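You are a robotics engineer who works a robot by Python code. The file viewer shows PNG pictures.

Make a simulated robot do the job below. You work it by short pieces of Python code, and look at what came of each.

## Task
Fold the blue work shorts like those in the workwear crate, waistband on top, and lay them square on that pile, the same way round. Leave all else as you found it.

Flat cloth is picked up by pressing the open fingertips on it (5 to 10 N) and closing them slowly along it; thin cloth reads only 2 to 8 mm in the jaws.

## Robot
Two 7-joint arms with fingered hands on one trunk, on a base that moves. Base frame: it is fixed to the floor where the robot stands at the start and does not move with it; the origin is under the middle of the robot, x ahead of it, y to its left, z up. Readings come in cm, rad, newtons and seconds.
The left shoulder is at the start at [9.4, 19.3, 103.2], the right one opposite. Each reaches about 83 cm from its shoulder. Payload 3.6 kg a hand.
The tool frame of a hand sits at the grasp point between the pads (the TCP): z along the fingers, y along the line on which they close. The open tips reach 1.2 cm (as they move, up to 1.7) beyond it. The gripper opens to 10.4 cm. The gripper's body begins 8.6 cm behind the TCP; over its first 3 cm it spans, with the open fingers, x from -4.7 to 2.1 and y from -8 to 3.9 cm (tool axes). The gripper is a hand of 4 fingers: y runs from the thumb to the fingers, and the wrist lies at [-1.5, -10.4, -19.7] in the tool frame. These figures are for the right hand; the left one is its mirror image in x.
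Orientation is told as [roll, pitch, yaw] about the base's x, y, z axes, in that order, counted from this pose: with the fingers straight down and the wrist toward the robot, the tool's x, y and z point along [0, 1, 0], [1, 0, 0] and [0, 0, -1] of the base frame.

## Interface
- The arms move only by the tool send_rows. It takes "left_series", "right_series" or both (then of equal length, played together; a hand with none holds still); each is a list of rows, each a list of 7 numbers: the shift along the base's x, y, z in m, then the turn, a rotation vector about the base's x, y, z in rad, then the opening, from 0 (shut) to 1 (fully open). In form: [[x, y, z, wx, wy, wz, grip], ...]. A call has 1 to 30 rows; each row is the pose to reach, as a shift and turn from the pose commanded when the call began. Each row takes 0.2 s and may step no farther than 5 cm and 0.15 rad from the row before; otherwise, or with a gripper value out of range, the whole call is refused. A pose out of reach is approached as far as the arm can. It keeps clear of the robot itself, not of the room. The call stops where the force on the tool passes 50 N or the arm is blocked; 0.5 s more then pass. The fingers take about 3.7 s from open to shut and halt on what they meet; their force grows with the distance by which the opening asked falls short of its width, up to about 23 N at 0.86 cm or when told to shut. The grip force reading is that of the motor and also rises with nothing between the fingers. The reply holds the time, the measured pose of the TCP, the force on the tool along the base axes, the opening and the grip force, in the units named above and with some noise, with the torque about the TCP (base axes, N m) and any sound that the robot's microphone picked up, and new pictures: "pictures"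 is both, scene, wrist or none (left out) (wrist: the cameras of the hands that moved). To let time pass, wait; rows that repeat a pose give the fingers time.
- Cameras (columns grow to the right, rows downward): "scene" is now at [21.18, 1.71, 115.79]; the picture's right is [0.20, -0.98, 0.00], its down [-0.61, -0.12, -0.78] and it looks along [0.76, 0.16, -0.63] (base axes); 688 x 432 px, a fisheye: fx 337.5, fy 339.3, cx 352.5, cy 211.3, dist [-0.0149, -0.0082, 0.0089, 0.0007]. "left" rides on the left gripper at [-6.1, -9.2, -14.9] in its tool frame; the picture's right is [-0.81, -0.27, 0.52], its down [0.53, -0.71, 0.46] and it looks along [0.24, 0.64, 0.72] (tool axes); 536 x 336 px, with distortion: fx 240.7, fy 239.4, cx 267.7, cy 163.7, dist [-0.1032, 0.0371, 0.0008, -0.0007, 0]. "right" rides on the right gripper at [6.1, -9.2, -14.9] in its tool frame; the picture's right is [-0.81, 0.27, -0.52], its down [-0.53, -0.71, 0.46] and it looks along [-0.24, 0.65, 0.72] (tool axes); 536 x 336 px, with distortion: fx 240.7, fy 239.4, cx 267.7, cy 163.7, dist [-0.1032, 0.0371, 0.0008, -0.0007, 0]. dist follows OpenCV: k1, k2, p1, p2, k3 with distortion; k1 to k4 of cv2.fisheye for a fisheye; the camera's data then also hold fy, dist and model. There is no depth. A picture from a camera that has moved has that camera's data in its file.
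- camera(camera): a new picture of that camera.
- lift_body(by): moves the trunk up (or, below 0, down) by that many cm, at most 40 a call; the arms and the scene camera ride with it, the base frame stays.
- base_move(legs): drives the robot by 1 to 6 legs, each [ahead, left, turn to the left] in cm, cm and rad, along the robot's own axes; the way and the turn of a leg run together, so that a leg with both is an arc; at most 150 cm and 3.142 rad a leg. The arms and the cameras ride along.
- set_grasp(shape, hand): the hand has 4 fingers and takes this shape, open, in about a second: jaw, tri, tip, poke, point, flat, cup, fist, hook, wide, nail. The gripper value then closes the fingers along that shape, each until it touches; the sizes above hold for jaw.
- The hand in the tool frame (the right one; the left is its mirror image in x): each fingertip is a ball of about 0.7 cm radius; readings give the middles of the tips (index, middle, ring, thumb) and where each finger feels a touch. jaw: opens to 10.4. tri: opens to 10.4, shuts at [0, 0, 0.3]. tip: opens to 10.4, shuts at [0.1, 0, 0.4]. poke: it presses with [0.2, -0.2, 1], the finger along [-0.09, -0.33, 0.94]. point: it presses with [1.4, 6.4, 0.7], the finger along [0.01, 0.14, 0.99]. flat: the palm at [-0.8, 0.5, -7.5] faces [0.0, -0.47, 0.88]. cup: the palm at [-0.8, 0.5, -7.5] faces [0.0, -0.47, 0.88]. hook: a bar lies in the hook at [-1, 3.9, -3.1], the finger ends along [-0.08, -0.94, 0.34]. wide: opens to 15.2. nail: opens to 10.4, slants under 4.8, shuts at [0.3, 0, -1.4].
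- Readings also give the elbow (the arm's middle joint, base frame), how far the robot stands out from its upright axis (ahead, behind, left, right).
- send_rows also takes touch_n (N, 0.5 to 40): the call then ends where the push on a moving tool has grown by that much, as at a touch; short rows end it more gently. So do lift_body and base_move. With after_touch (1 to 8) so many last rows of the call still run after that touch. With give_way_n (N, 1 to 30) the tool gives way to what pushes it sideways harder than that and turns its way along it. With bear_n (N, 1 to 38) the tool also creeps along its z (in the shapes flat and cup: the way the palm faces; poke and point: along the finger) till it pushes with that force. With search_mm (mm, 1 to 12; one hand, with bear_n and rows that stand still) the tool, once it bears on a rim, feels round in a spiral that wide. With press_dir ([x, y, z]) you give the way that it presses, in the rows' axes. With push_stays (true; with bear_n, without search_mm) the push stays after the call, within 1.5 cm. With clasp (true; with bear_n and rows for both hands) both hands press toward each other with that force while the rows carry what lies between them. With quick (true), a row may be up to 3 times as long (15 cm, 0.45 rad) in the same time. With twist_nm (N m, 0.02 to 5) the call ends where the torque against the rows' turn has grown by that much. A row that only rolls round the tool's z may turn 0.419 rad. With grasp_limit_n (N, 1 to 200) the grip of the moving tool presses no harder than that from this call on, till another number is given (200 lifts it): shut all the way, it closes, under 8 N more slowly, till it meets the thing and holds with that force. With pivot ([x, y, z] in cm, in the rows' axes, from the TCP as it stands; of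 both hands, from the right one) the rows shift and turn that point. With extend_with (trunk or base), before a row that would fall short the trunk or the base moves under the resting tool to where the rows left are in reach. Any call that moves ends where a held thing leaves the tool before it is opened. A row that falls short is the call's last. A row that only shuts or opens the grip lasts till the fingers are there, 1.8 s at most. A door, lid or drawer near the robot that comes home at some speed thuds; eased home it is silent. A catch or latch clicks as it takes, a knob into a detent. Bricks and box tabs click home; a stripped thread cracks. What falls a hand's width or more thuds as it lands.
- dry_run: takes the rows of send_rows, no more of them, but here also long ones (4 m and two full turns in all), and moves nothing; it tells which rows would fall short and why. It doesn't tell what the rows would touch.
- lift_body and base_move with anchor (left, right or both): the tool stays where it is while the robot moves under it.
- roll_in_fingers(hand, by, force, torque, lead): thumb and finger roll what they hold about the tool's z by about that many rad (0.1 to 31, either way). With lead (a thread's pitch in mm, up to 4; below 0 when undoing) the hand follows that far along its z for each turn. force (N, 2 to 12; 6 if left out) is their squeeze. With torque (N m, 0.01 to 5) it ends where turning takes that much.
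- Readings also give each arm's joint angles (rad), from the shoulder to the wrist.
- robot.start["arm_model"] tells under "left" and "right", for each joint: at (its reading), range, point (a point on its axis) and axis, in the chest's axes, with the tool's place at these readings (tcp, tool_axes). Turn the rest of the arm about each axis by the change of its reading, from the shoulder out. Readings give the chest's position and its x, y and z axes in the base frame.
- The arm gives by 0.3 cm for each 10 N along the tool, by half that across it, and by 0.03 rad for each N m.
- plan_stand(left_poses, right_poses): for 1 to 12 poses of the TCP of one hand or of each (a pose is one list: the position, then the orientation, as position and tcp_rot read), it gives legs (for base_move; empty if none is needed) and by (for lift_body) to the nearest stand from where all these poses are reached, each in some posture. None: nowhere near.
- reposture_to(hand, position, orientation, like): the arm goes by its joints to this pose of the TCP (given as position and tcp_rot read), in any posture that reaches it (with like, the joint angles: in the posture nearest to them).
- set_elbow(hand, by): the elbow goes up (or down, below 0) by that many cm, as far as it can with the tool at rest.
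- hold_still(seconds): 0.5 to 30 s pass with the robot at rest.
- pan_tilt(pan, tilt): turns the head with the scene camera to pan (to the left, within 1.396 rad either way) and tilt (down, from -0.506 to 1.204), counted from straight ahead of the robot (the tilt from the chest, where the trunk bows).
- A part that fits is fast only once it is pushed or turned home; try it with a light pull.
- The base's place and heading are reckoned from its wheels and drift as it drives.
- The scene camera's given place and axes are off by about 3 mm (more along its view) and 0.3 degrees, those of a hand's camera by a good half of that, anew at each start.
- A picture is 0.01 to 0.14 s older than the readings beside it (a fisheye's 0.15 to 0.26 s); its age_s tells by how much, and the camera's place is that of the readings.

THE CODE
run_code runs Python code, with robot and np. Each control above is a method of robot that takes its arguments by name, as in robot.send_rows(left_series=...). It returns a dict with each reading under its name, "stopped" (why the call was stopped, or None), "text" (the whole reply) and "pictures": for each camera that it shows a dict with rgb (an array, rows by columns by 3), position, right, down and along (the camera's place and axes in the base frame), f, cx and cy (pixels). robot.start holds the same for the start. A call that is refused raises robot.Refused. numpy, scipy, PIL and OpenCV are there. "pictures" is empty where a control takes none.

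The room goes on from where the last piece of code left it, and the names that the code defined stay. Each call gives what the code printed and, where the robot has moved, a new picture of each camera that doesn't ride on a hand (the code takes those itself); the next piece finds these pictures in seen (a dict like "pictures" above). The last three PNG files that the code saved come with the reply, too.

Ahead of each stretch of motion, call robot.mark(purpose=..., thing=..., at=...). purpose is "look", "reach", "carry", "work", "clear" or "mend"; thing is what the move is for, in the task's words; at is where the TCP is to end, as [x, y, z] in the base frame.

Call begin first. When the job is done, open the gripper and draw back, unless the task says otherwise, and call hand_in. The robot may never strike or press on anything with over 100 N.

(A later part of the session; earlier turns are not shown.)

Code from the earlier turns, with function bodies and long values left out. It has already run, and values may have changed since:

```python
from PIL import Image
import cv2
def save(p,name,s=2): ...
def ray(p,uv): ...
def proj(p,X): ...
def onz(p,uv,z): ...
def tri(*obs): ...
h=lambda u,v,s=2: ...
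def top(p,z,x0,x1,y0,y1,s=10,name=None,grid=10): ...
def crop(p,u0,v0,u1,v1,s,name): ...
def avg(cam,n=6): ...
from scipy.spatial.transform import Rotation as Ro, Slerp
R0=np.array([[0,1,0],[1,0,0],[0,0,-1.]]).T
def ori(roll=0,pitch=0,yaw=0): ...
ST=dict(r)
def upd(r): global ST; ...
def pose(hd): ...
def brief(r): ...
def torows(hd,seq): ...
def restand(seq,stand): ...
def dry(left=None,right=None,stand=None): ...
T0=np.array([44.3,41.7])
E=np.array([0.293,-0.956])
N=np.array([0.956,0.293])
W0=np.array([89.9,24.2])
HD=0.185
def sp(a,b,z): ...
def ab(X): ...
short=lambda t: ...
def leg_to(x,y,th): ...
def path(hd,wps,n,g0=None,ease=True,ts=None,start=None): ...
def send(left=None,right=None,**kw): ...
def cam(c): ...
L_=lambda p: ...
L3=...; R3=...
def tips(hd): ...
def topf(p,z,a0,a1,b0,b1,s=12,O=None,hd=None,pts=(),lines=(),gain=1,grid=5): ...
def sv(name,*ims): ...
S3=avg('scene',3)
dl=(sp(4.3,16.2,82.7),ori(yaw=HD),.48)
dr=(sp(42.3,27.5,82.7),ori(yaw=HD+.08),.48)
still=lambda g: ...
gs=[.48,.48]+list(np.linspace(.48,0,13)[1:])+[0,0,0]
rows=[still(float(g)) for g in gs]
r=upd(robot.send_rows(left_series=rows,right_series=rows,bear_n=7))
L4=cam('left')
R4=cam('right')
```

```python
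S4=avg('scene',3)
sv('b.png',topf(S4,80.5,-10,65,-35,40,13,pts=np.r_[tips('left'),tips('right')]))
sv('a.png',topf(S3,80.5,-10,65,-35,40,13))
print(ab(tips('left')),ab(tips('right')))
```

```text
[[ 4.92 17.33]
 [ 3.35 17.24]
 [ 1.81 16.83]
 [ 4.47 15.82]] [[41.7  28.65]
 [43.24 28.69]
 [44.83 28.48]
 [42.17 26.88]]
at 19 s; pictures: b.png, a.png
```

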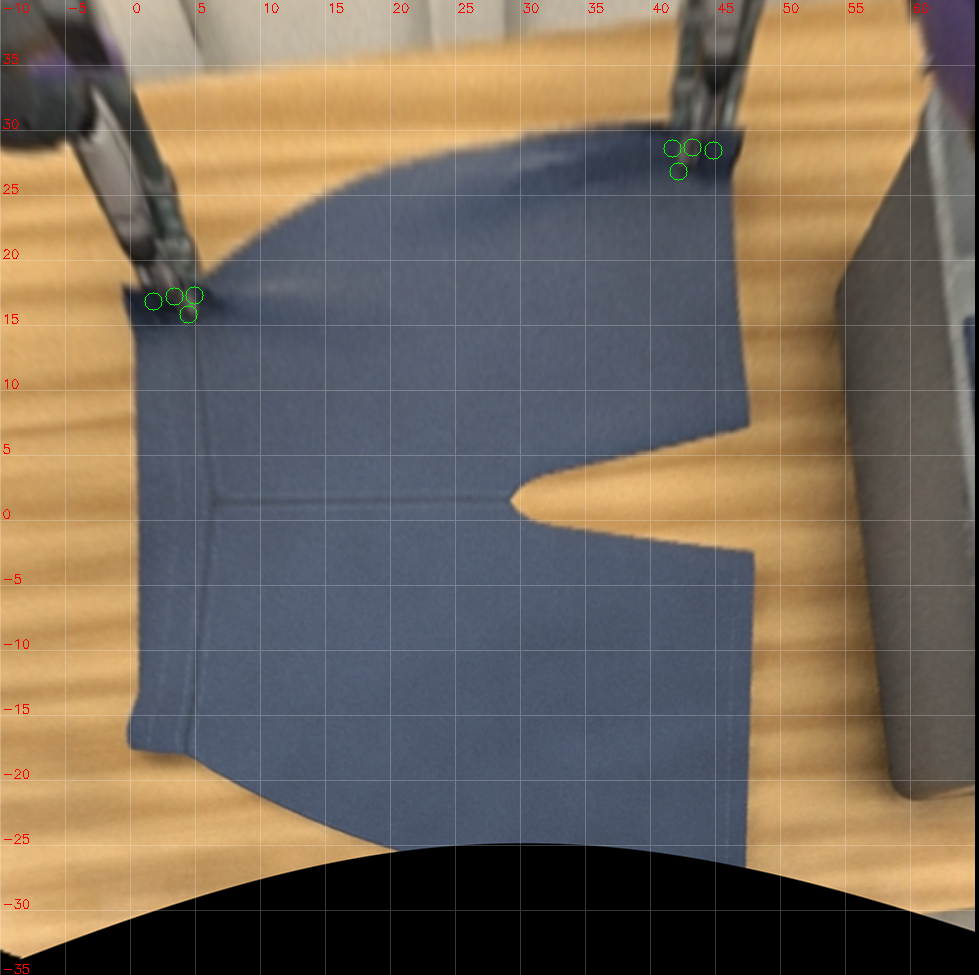

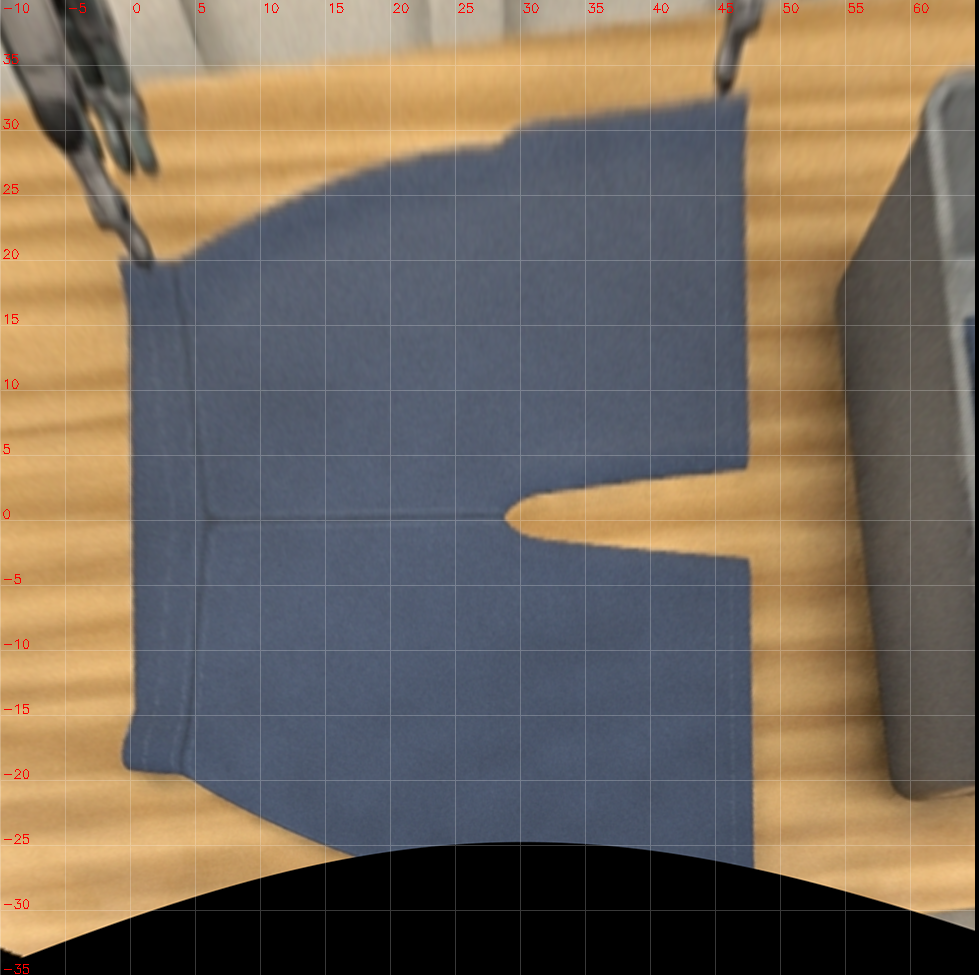

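```python
BC=1.5
l1=(sp(4.6,BC+9.8,89.5),ori(0,-.1,HD+.06),0); r1=(sp(42.3,BC+13.5,99.5),ori(0,-.15,HD+.08),0)
pl=path('left',[(sp(4.5,BC+13.5,84.5),ori(0,-.03,HD+.02),0),l1],12,g0=0,ts=[0,.35,1])
pr=path('right',[(sp(42.3,BC+23,88),ori(0,-.04,HD+.08),0),r1],12,g0=0,ts=[0,.35,1])
t=dry(pl,pr); print(short(t))
robot.mark(purpose="work",thing="fold the far leg of the shorts onto the near leg",at=L_(r1[0]))
if t.startswith('every'):
    r=send(pl,pr)
    L5=cam('left'); R5=cam('right'); save(L5,'l.png'); save(R5,'r.png'); save(cam('scene'),'s.png')
```

```text
every row is in reach
stopped None; time 22.3; robot x, y, heading [45.1, -15.63, 0.359]; chest position [52.41, -13.03, 104.36]; 
left [101.73, 21.84, 88.97] [-0.002, -0.087, 0.244] [0.6, 0.0, -0.3] 0.43 23.0 [64.5, 31.2, 98.2] [1.955, 0.688, -1.063, 1.641, 0.906, -1.368, 0.716]
right [112.4, -14.78, 99.0] [-0.007, -0.141, 0.262] [0.1, 0.6, -1.1] 0.29 23.6 [89.11, -43.6, 105.3] [2.253, 0.878, -1.189, 1.74, -2.101, 1.499, -2.267]
at 23 s; pictures: scene, l.png, r.png, s.png
```

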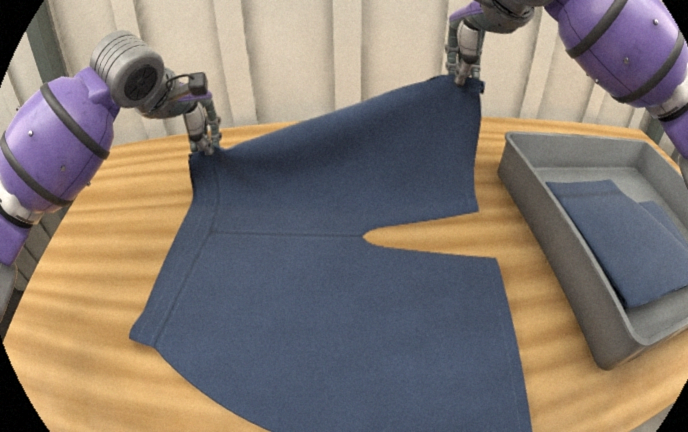

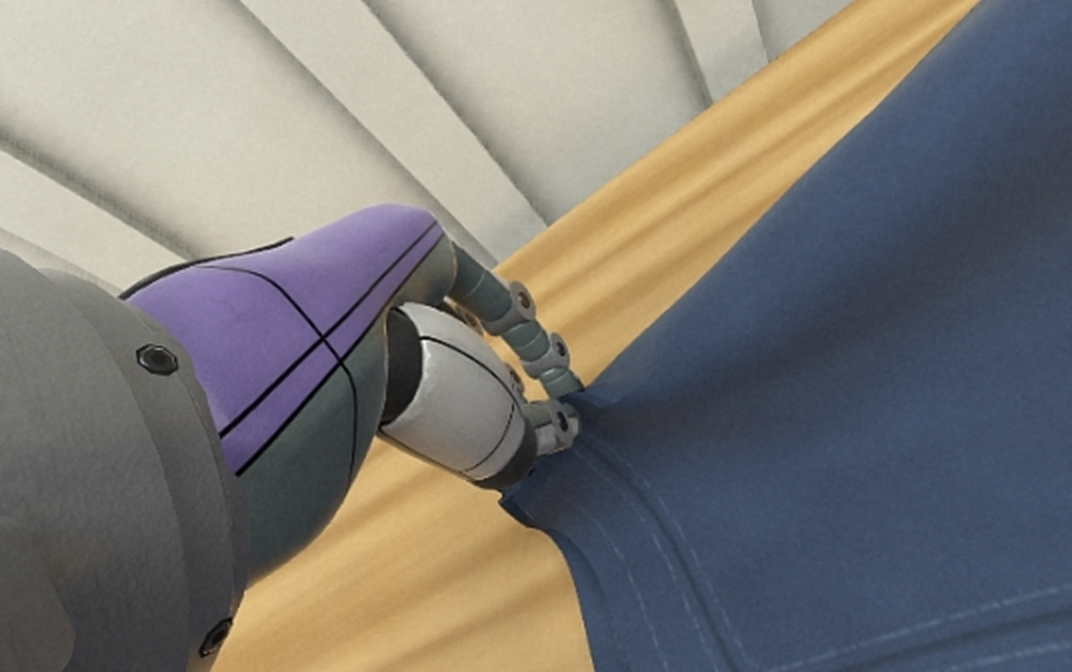

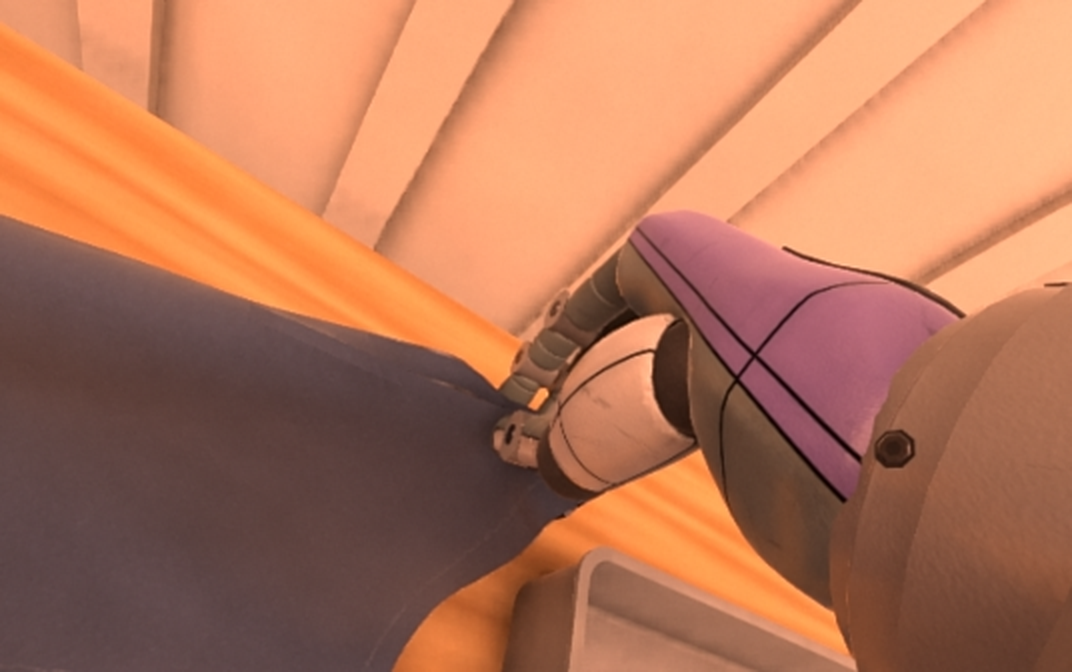

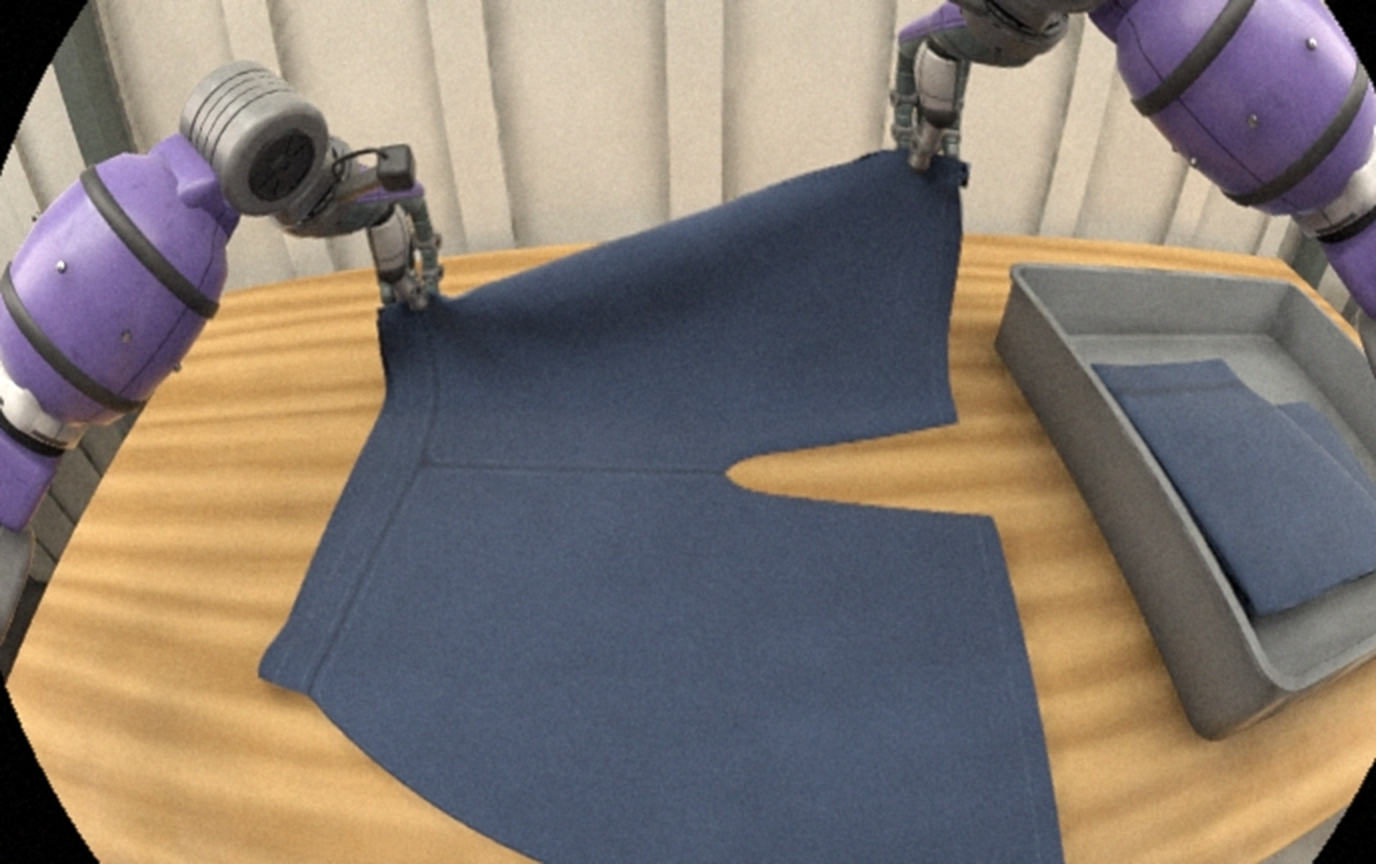

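```python
pL,pR=pose('left')[0],pose('right')[0]
print(ab(pL),ab(pR))
w=-0.19; Rw=Ro.from_euler('z',w)
mid=(pL+pR)/2; tgt=sp(23.6,BC-12.0,mid[2])
tf=lambda p:Rw.apply(np.array(p)-mid)+tgt
x,y,th=ST['robot x, y, heading']; nb=tf([x,y,0])
print(ab(tf(pL)),ab(tf(pR)),nb,(nb[:2]-T0)@E,(nb[:2]-T0)@N,ab(nb))
el=(sp(4.5,BC-14.5,83.5),ori(0,-.7,HD),0); er=(sp(42.5,BC-24.5,83.5),ori(0,-.7,HD-.08),0)
t=dry([(tf(pL),Rw*pose('left')[1],0),el],[(tf(pR),Rw*pose('right')[1],0),er],(nb[0],nb[1],th+w)); print(short(t))
robot.mark(purpose="work",thing="fold the far leg of the shorts onto the near leg",at=L_(tf(pR)))
r=upd(robot.base_move(legs=[leg_to(nb[0],nb[1],th+w)])); brief(r)
S6=avg('scene',3); save(S6,'s.png')
L6=cam('left'); R6=cam('right'); sv('lr.png',L6['rgb'],R6['rgb'])
sv('b.png',topf(S6,80.5,-10,65,-38,20,14,pts=np.r_[tips('left'),tips('right')]))
```

```text
[[ 4.5  11.19]] [[42.45 14.95]]
[[ 4.61 -8.76]] [[ 42.59 -12.24]] [19.45 -8.04  0.  ] 40.272177365761834 -38.32900305359453 [[ 18.73 -75.18]]
right hand would fall short: row 2 (row 2: joint 5 at its end (1 is at the shoulder); short by 5.5 cm and 0.157 rad; another posture of the arm reaches the last pose; with extend_with the robot looks for a place from which the rows are in reach)
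stopped None; time 25.0; robot x, y, heading [18.88, -7.85, 0.171]; chest position [26.67, -6.81, 104.36]; 
left [81.74, 18.02, 88.98] [-0.002, -0.087, 0.052] [0.3, -0.8, -0.1] 0.43 22.8 [47.0, 34.3, 98.2] [1.955, 0.686, -1.063, 1.639, 0.908, -1.37, 0.716]
right [85.31, -19.93, 99.03] [-0.007, -0.145, 0.08] [-0.2, 0.5, -0.9] 0.29 23.1 [56.9, -43.9, 105.3] [2.251, 0.881, -1.187, 1.74, -2.1, 1.489, -2.276]
at 26 s; pictures: scene, s.png, lr.png, b.png
```

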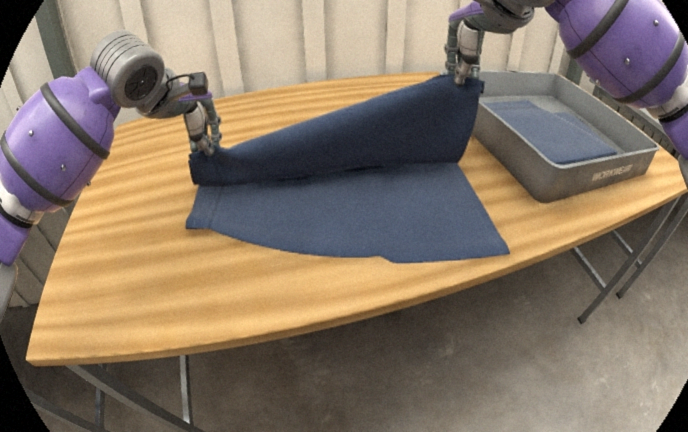

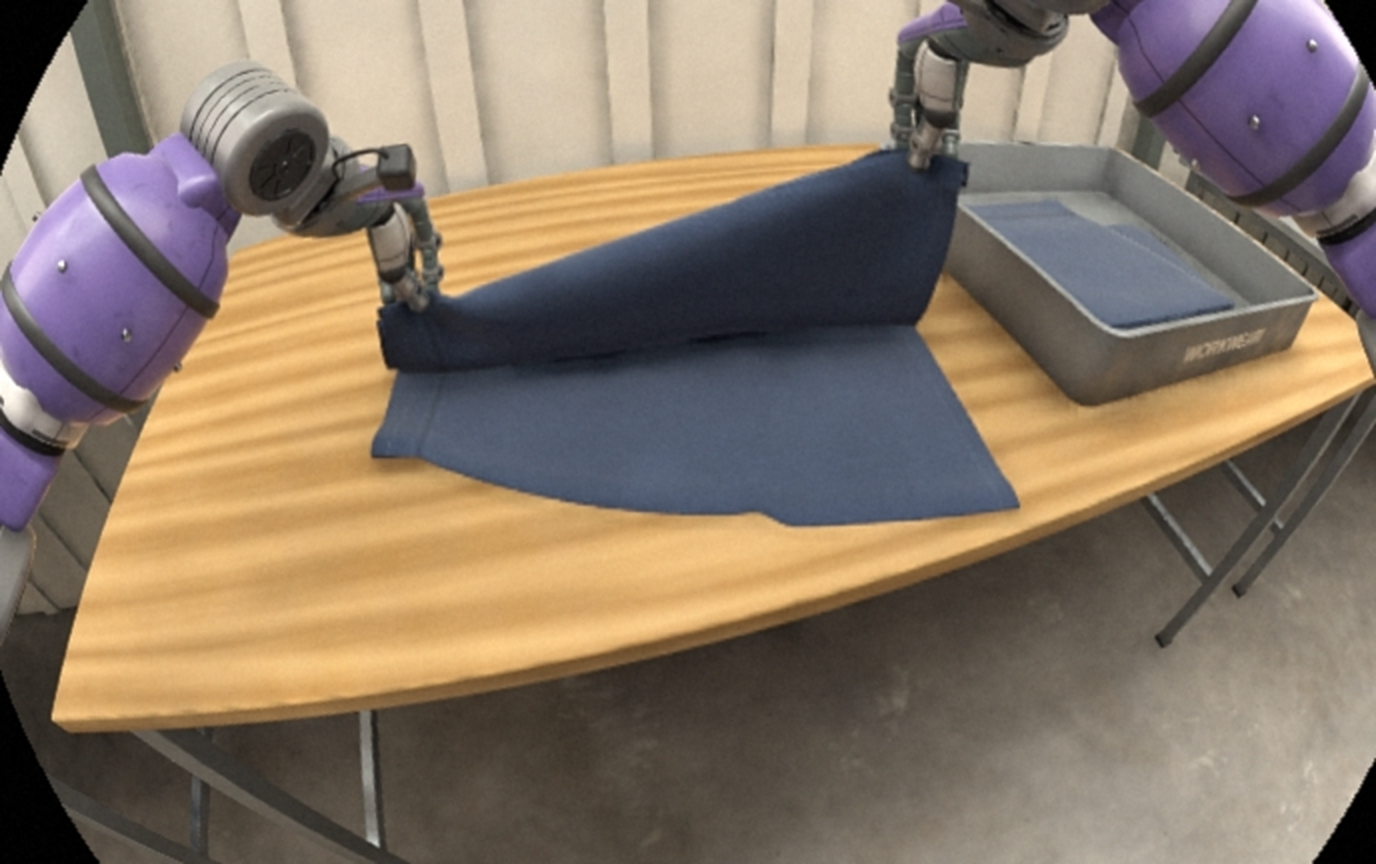

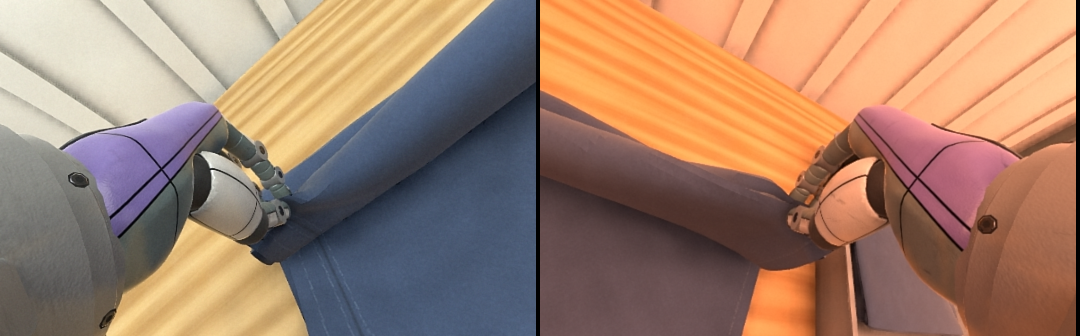

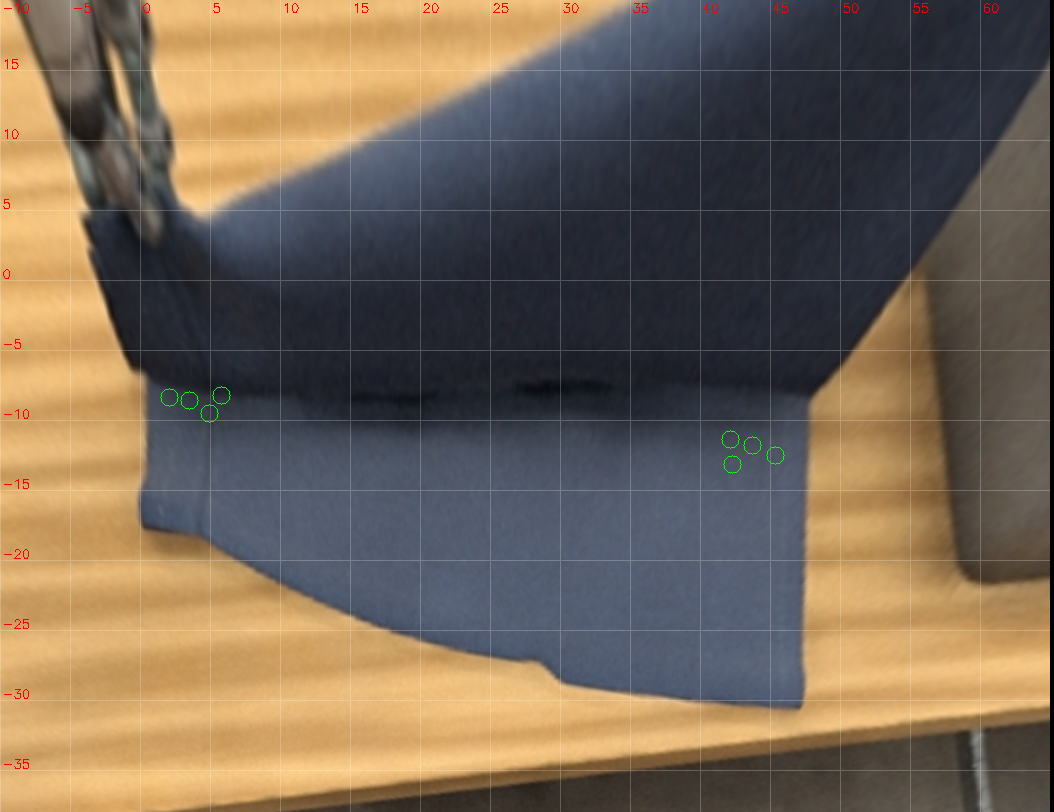

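```python
for pt in [-.7,-.6,-.5,-.4,-.3]:
    el=(sp(4.5,-13.3,83.6),ori(0,-.7,HD),0); er=(sp(42.4,-24.3,83.6),ori(0,pt,HD-.08),0)
    pl=path('left',[(sp(4.6,-11.6,87),ori(0,-.42,HD-.06),0),el],12,g0=0,ts=[0,.5,1])
    pr=path('right',[(sp(42.4,-19.8,92),ori(0,pt*.6,HD-.09),0),er],12,g0=0,ts=[0,.5,1])
    t=dry(pl,pr); print(pt,short(t))
    if t.startswith('every'): break
if t.startswith('every') and pt<-.35:
    robot.mark(purpose="work",thing="fold the far leg of the shorts onto the near leg",at=L_(er[0]))
    r=send(pl,pr)
    S7=avg('scene',3); save(S7,'s.png')
    L7=cam('left'); R7=cam('right'); save(L7,'l.png'); save(R7,'r.png')
```

```text
-0.7 right hand would fall short: row 9, 10, 11, 12 (row 9: joint 5 at its end (1 is at the shoulder); short by 1.6 cm and 0.052 rad; another posture of the arm reaches the last pose; with extend_with the robot looks for a place from which the rows are in reach)
-0.6 right hand would fall short: row 10, 11, 12 (row 10: joint 5 at its end (1 is at the shoulder); short by 1.4 cm and 0.035 rad; another posture of the arm reaches the last pose; with extend_with the robot looks for a place from which the rows are in reach)
-0.5 right hand would fall short: row 11, 12 (row 11: joint 5 at its end (1 is at the shoulder); short by 0.7 cm and 0.017 rad; another posture of the arm reaches the last pose; with extend_with the robot looks for a place from which the rows are in reach)
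-0.4 every row is in reach
stopped None; time 28.7; robot x, y, heading [18.84, -7.83, 0.171]; chest position [26.66, -6.81, 104.31]; 
left [77.64, 17.31, 83.62] [-0.005, -0.7, 0.188] [-0.2, -0.5, 0.3] 0.32 23.0 [38.7, 37.3, 89.7] [1.499, 0.871, -1.131, 2.14, -0.143, -1.201, 1.351]
right [73.78, -21.96, 83.54] [0.007, -0.4, 0.103] [0.1, 0.5, -0.1] 0.29 23.6 [46.8, -52.5, 98.9] [1.765, 1.29, -1.328, 2.454, -2.81, 1.25, -1.73]
at 29 s; pictures: scene, s.png, l.png, r.png
```

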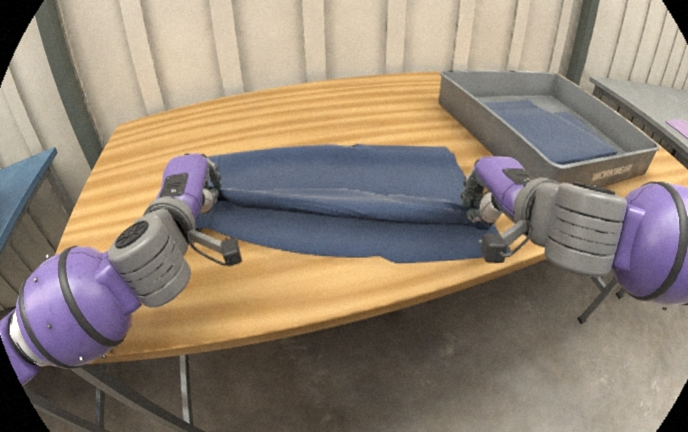

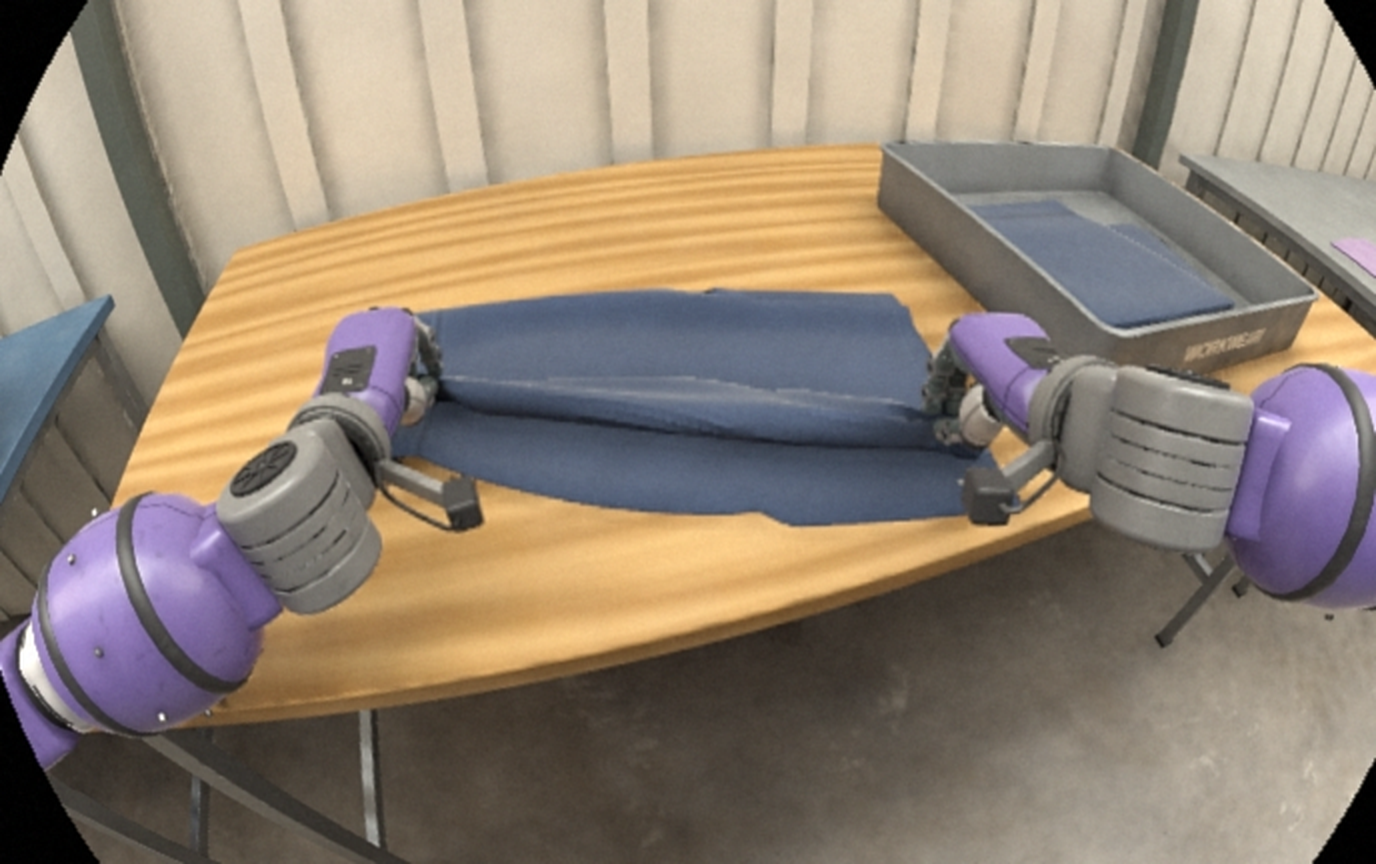

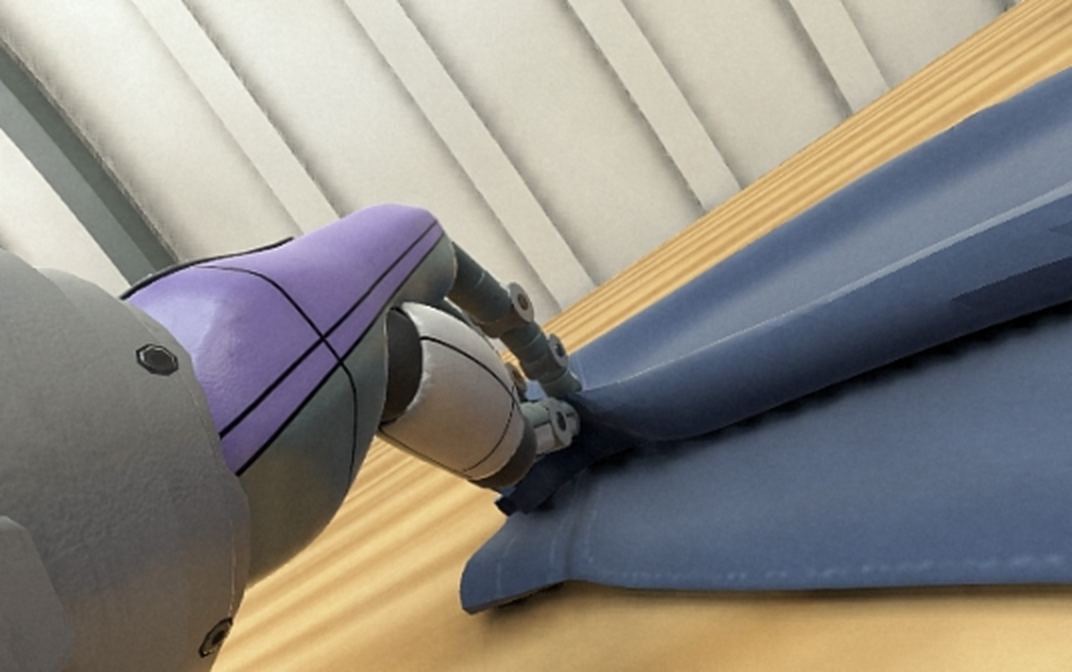

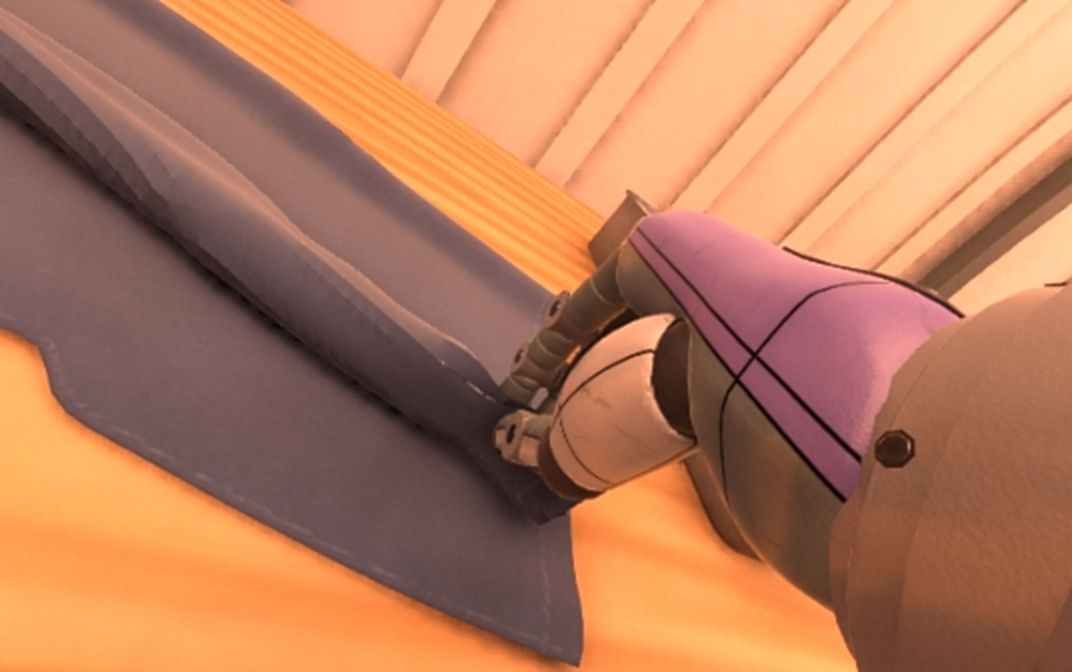

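```python
sv('b.png',topf(S7,81.2,-10,60,-38,12,16,pts=np.r_[tips('left'),tips('right')],gain=1.3))
crop(S7,190,130,500,280,4,'c.png')
print(ab(tips('left')),ab(tips('right')))
```

```text
[[  5.28 -12.33]
 [  3.39 -12.81]
 [  1.86 -12.89]
 [  4.89 -13.51]] [[ 41.95 -23.02]
 [ 43.62 -23.29]
 [ 45.22 -24.12]
 [ 42.13 -24.63]]
at 29 s; pictures: b.png, c.png
```

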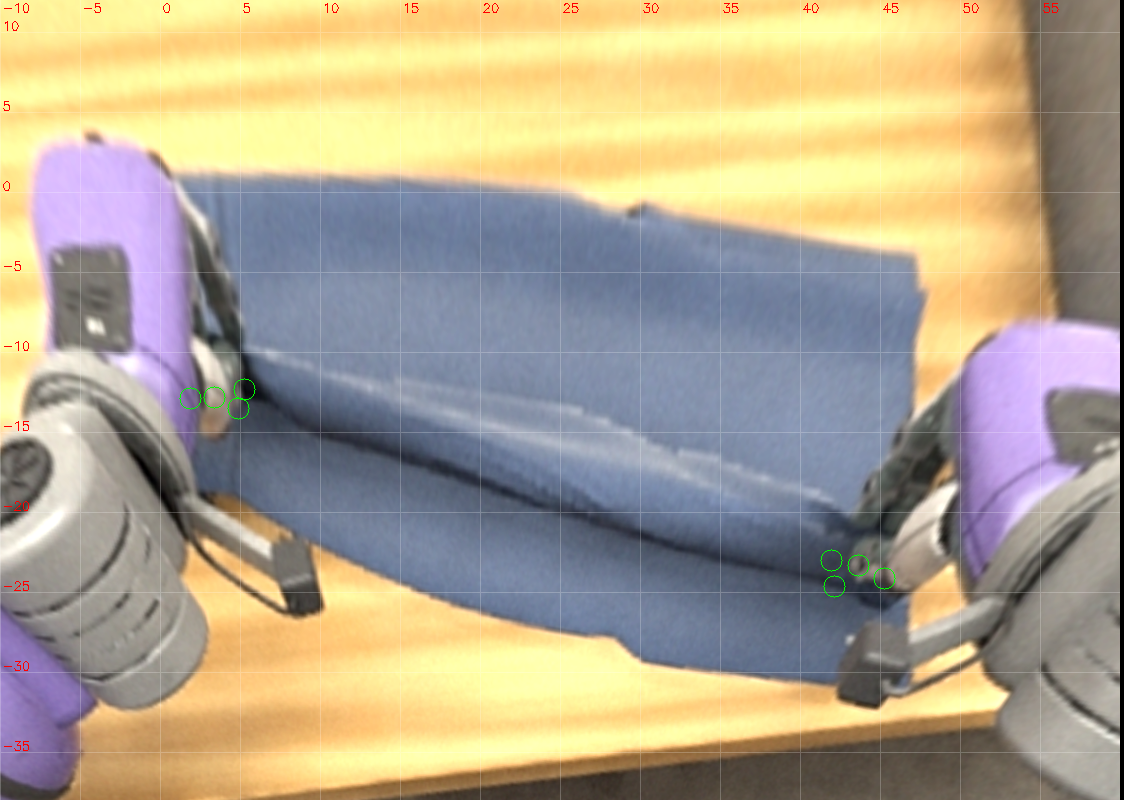

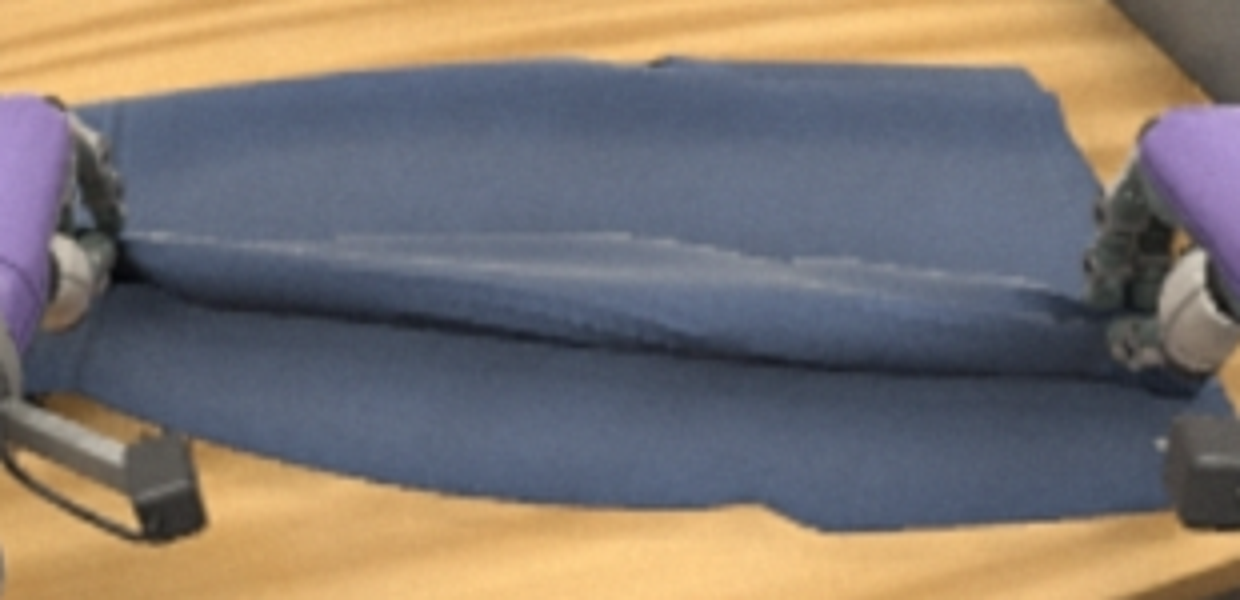

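```python
robot.mark(purpose="clear",thing="let go of the side seam",at=L_(pose('right')[0]))
rows=[still(.15),still(.3),still(.4),still(.4),still(.4),still(.4),still(.4)]
r=upd(robot.send_rows(left_series=rows,right_series=rows)); brief(r)
S8=avg('scene',3); crop(S8,190,130,500,280,4,'c.png')
L8=cam('left'); R8=cam('right'); save(L8,'l.png'); save(R8,'r.png')
```

```text
stopped None; time 31.8; robot x, y, heading [18.84, -7.83, 0.171]; chest position [26.66, -6.81, 104.31]; 
left [77.62, 17.31, 83.59] [-0.004, -0.7, 0.188] [0.3, 0.2, 0.2] 4.1 0.0 [38.7, 37.3, 89.7] [1.499, 0.871, -1.131, 2.14, -0.143, -1.203, 1.351]
right [73.79, -21.97, 83.56] [0.005, -0.4, 0.103] [0.2, 0.1, -0.1] 3.96 0.0 [46.8, -52.5, 98.9] [1.765, 1.29, -1.326, 2.452, -2.808, 1.25, -1.731]
at 32 s; pictures: scene, c.png, l.png, r.png
```

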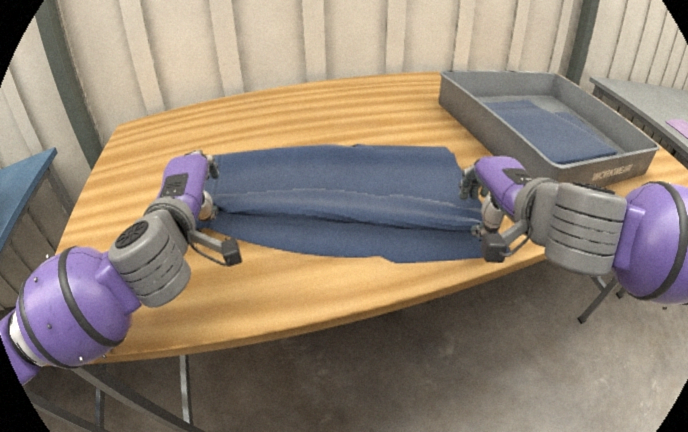

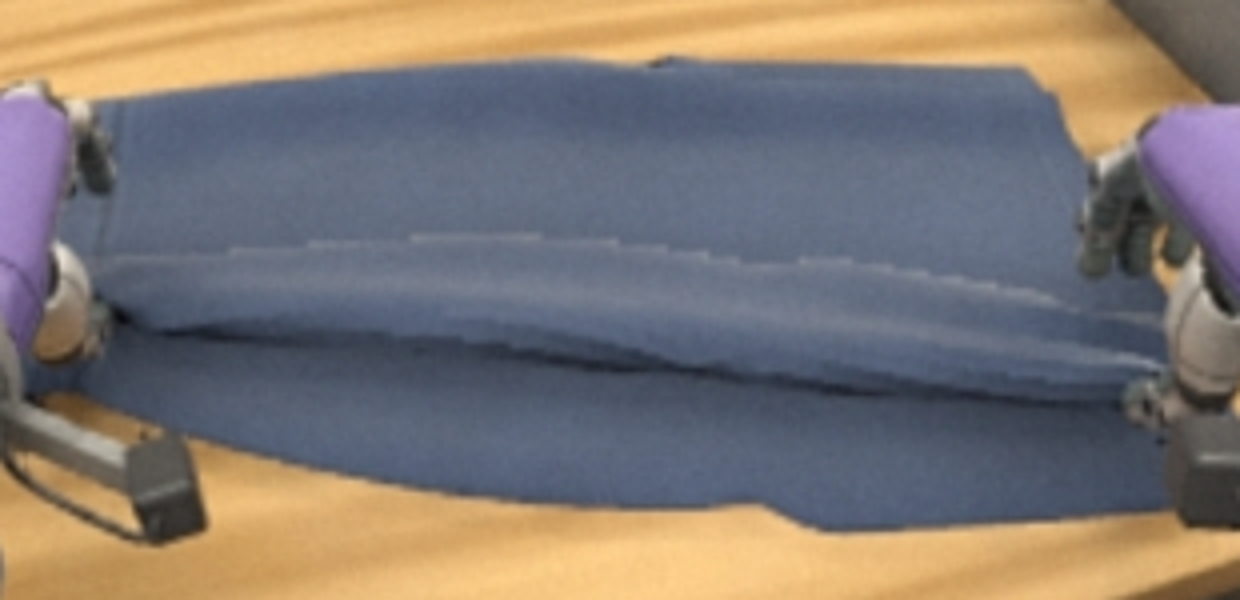

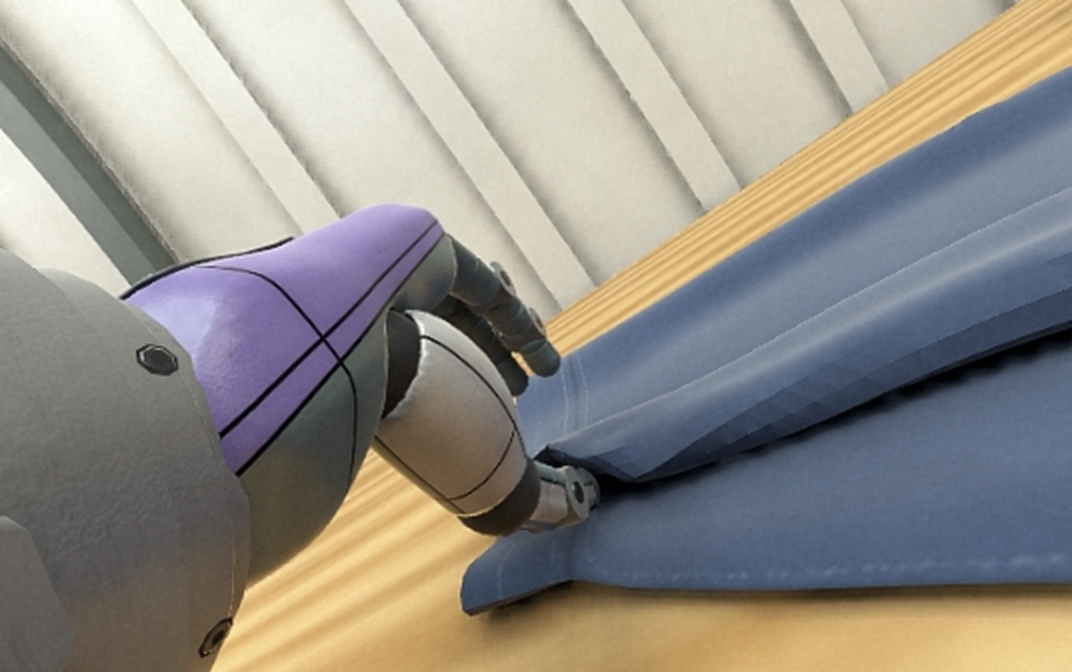

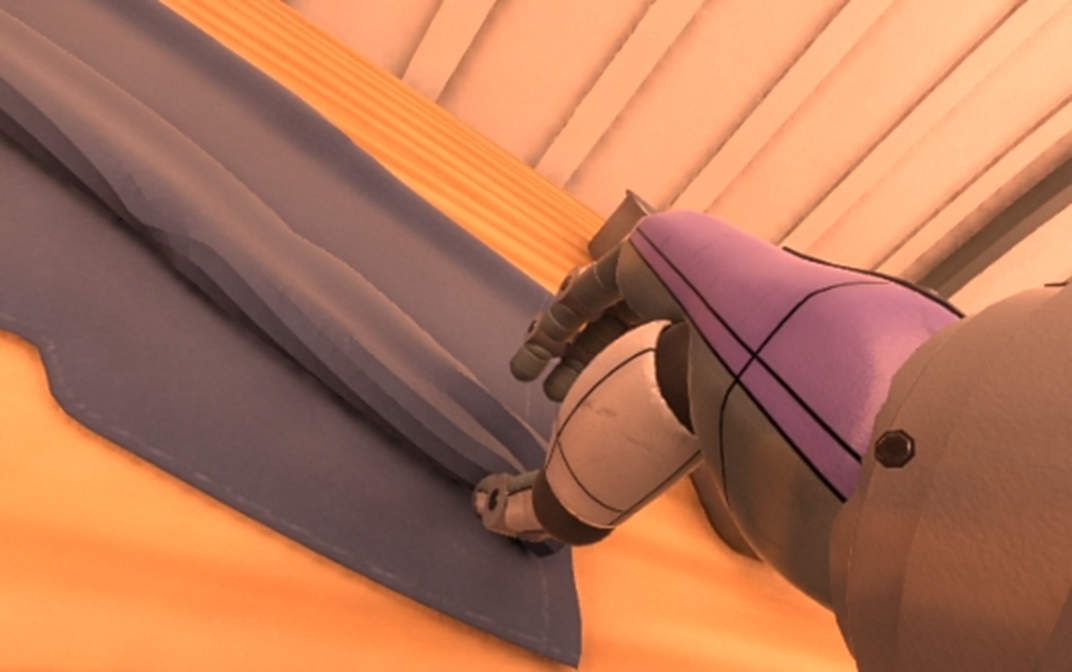

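```python
sv('b.png',topf(S8,81.0,-10,60,-38,12,16,pts=np.r_[tips('left'),tips('right')],gain=1.3))
sv('a.png',topf(L8,81.0,-5,55,-35,5,11,gain=1.3),topf(R8,81.0,-5,55,-35,5,11,gain=1.3))
c4=lambda u,v:(190+(u+.5)/4-.5,130+(v+.5)/4-.5)
X,e=tri((S8,c4(790,264)),(R8,h(296,238))); print('notch flap',X,ab(X),e)
X,e=tri((S8,c4(765,503)),(R8,h(38,343))); print('notch low',X,ab(X),e)
X,e=tri((S8,c4(822,533)),(R8,h(62,408))); print('notch low2',X,ab(X),e)
X,e=tri((S8,c4(1025,68)),(S7,c4(1025,68))) if False else (np.zeros(3),0)
```

```text
notch flap [ 77.45 -10.11  82.44] [[ 31.43 -18.54]] [array([-1.1,  3.5]), array([ 5.4, -3.5])]
notch low [67.54 -9.03 81.23] [[ 28.55 -28.09]] [array([0.2, 1.4]), array([ 2.6, -3. ])]
notch low2 [ 66.51 -10.85  81.04] [[ 30.15 -29.44]] [array([0.2, 1.1]), array([ 1.9, -2.7])]
at 32 s; pictures: b.png, a.png
```

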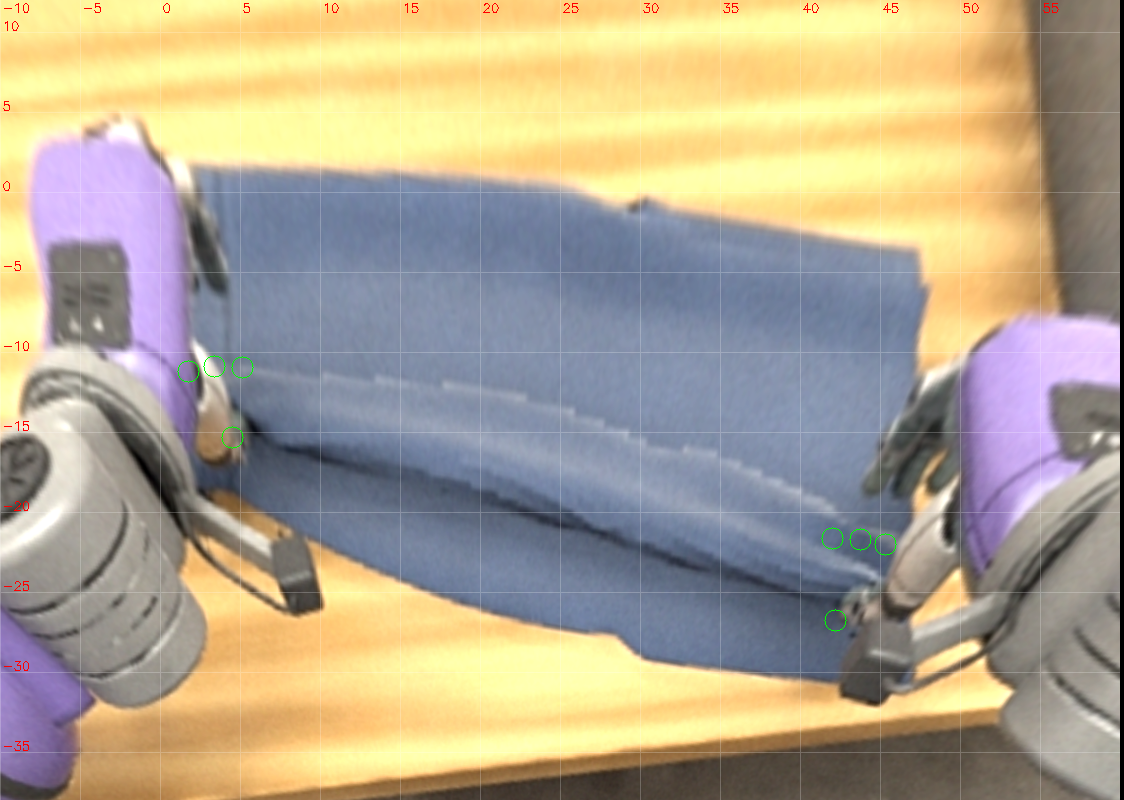

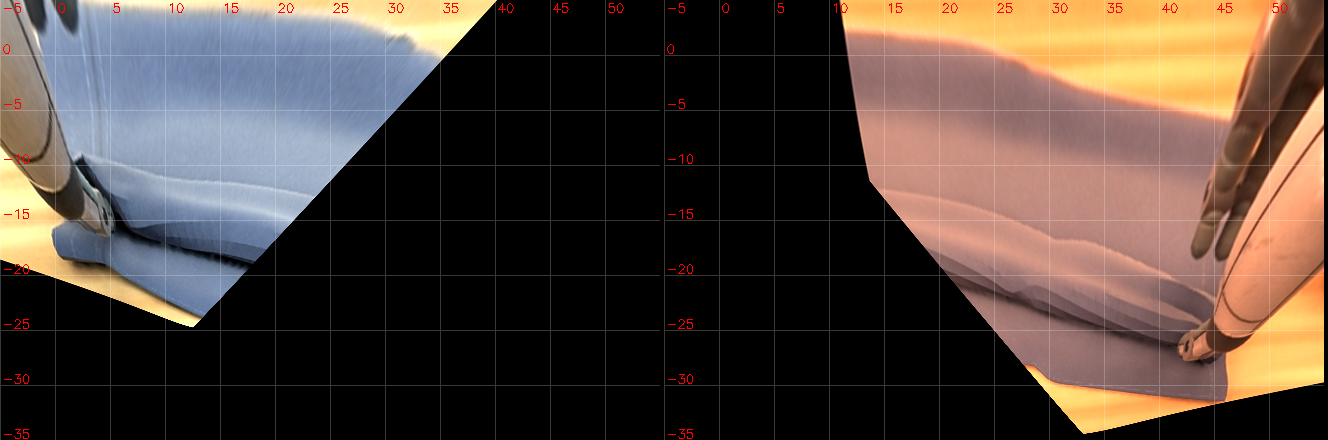

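```python
def tcp_for(hd,tip,q,off=None):
    off=np.array([1.1 if hd=='left' else -1.1,5.9,0.4]) if off is None else np.array(off)
    return np.array(tip)-q.apply(R0@off)
qL=ori(0,.15,HD-.25); qR=ori(0,.15,HD+.05)
sl=(tcp_for('left',sp(15.5,-10,82.0),qL),qL,1); sr=(tcp_for('right',sp(35,-14.3,82.0),qR),qR,1)
el=(tcp_for('left',sp(12,-24,82.0),qL),qL,1); er=(tcp_for('right',sp(31.5,-29.5,82.0),qR),qR,1)
pl=path('left',[(sp(4.7,-15,87.5),ori(0,-.5,HD-.04),.55),(sl[0]+[0,0,4.5],ori(0,.08,HD-.23),1),sl],16,g0=.4,ts=[0,.25,.72,1])
pr=path('right',[(sp(42.2,-24.5,87.5),ori(0,-.27,HD-.06),.55),(sr[0]+[0,0,4.5],ori(0,.1,HD+.04),1),sr],16,g0=.4,ts=[0,.25,.72,1])
t=dry(pl+[el],pr+[er]); print(short(t))
if t.startswith('every'):
    robot.mark(purpose="mend",thing="curled side seam of the shorts",at=L_(sr[0]))
    r=send(pl,pr); print(tips('left'),tips('right'))
    S9=avg('scene',3); crop(S9,190,130,500,280,4,'c.png')
    L9=cam('left'); R9=cam('right'); save(L9,'l.png'); save(R9,'r.png')
```

```text
every row is in reach
stopped None; time 35.6; robot x, y, heading [18.84, -7.83, 0.171]; chest position [26.64, -6.82, 104.4]; 
left [77.12, 6.42, 83.28] [-0.002, 0.147, -0.068] [0.0, 0.1, 0.4] 9.76 0.0 [50.8, 28.6, 95.7] [1.899, 0.461, -1.114, 1.653, 0.944, -1.552, 0.791]
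right [76.37, -13.09, 83.26] [-0.002, 0.152, 0.241] [0.2, 0.0, 0.0] 9.9 0.1 [57.7, -42.3, 99.8] [2.023, 0.822, -1.306, 1.92, -2.056, 1.466, -2.152]
[[82.65  5.43 82.2 ]
 [83.    7.13 81.99]
 [83.21  8.76 82.34]
 [71.18  6.86 84.08]] [[ 81.73 -11.11  82.08]
 [ 82.22 -12.79  82.05]
 [ 82.86 -14.37  82.34]
 [ 70.68 -14.56  84.  ]]
at 38 s; pictures: scene, c.png, l.png, r.png
```

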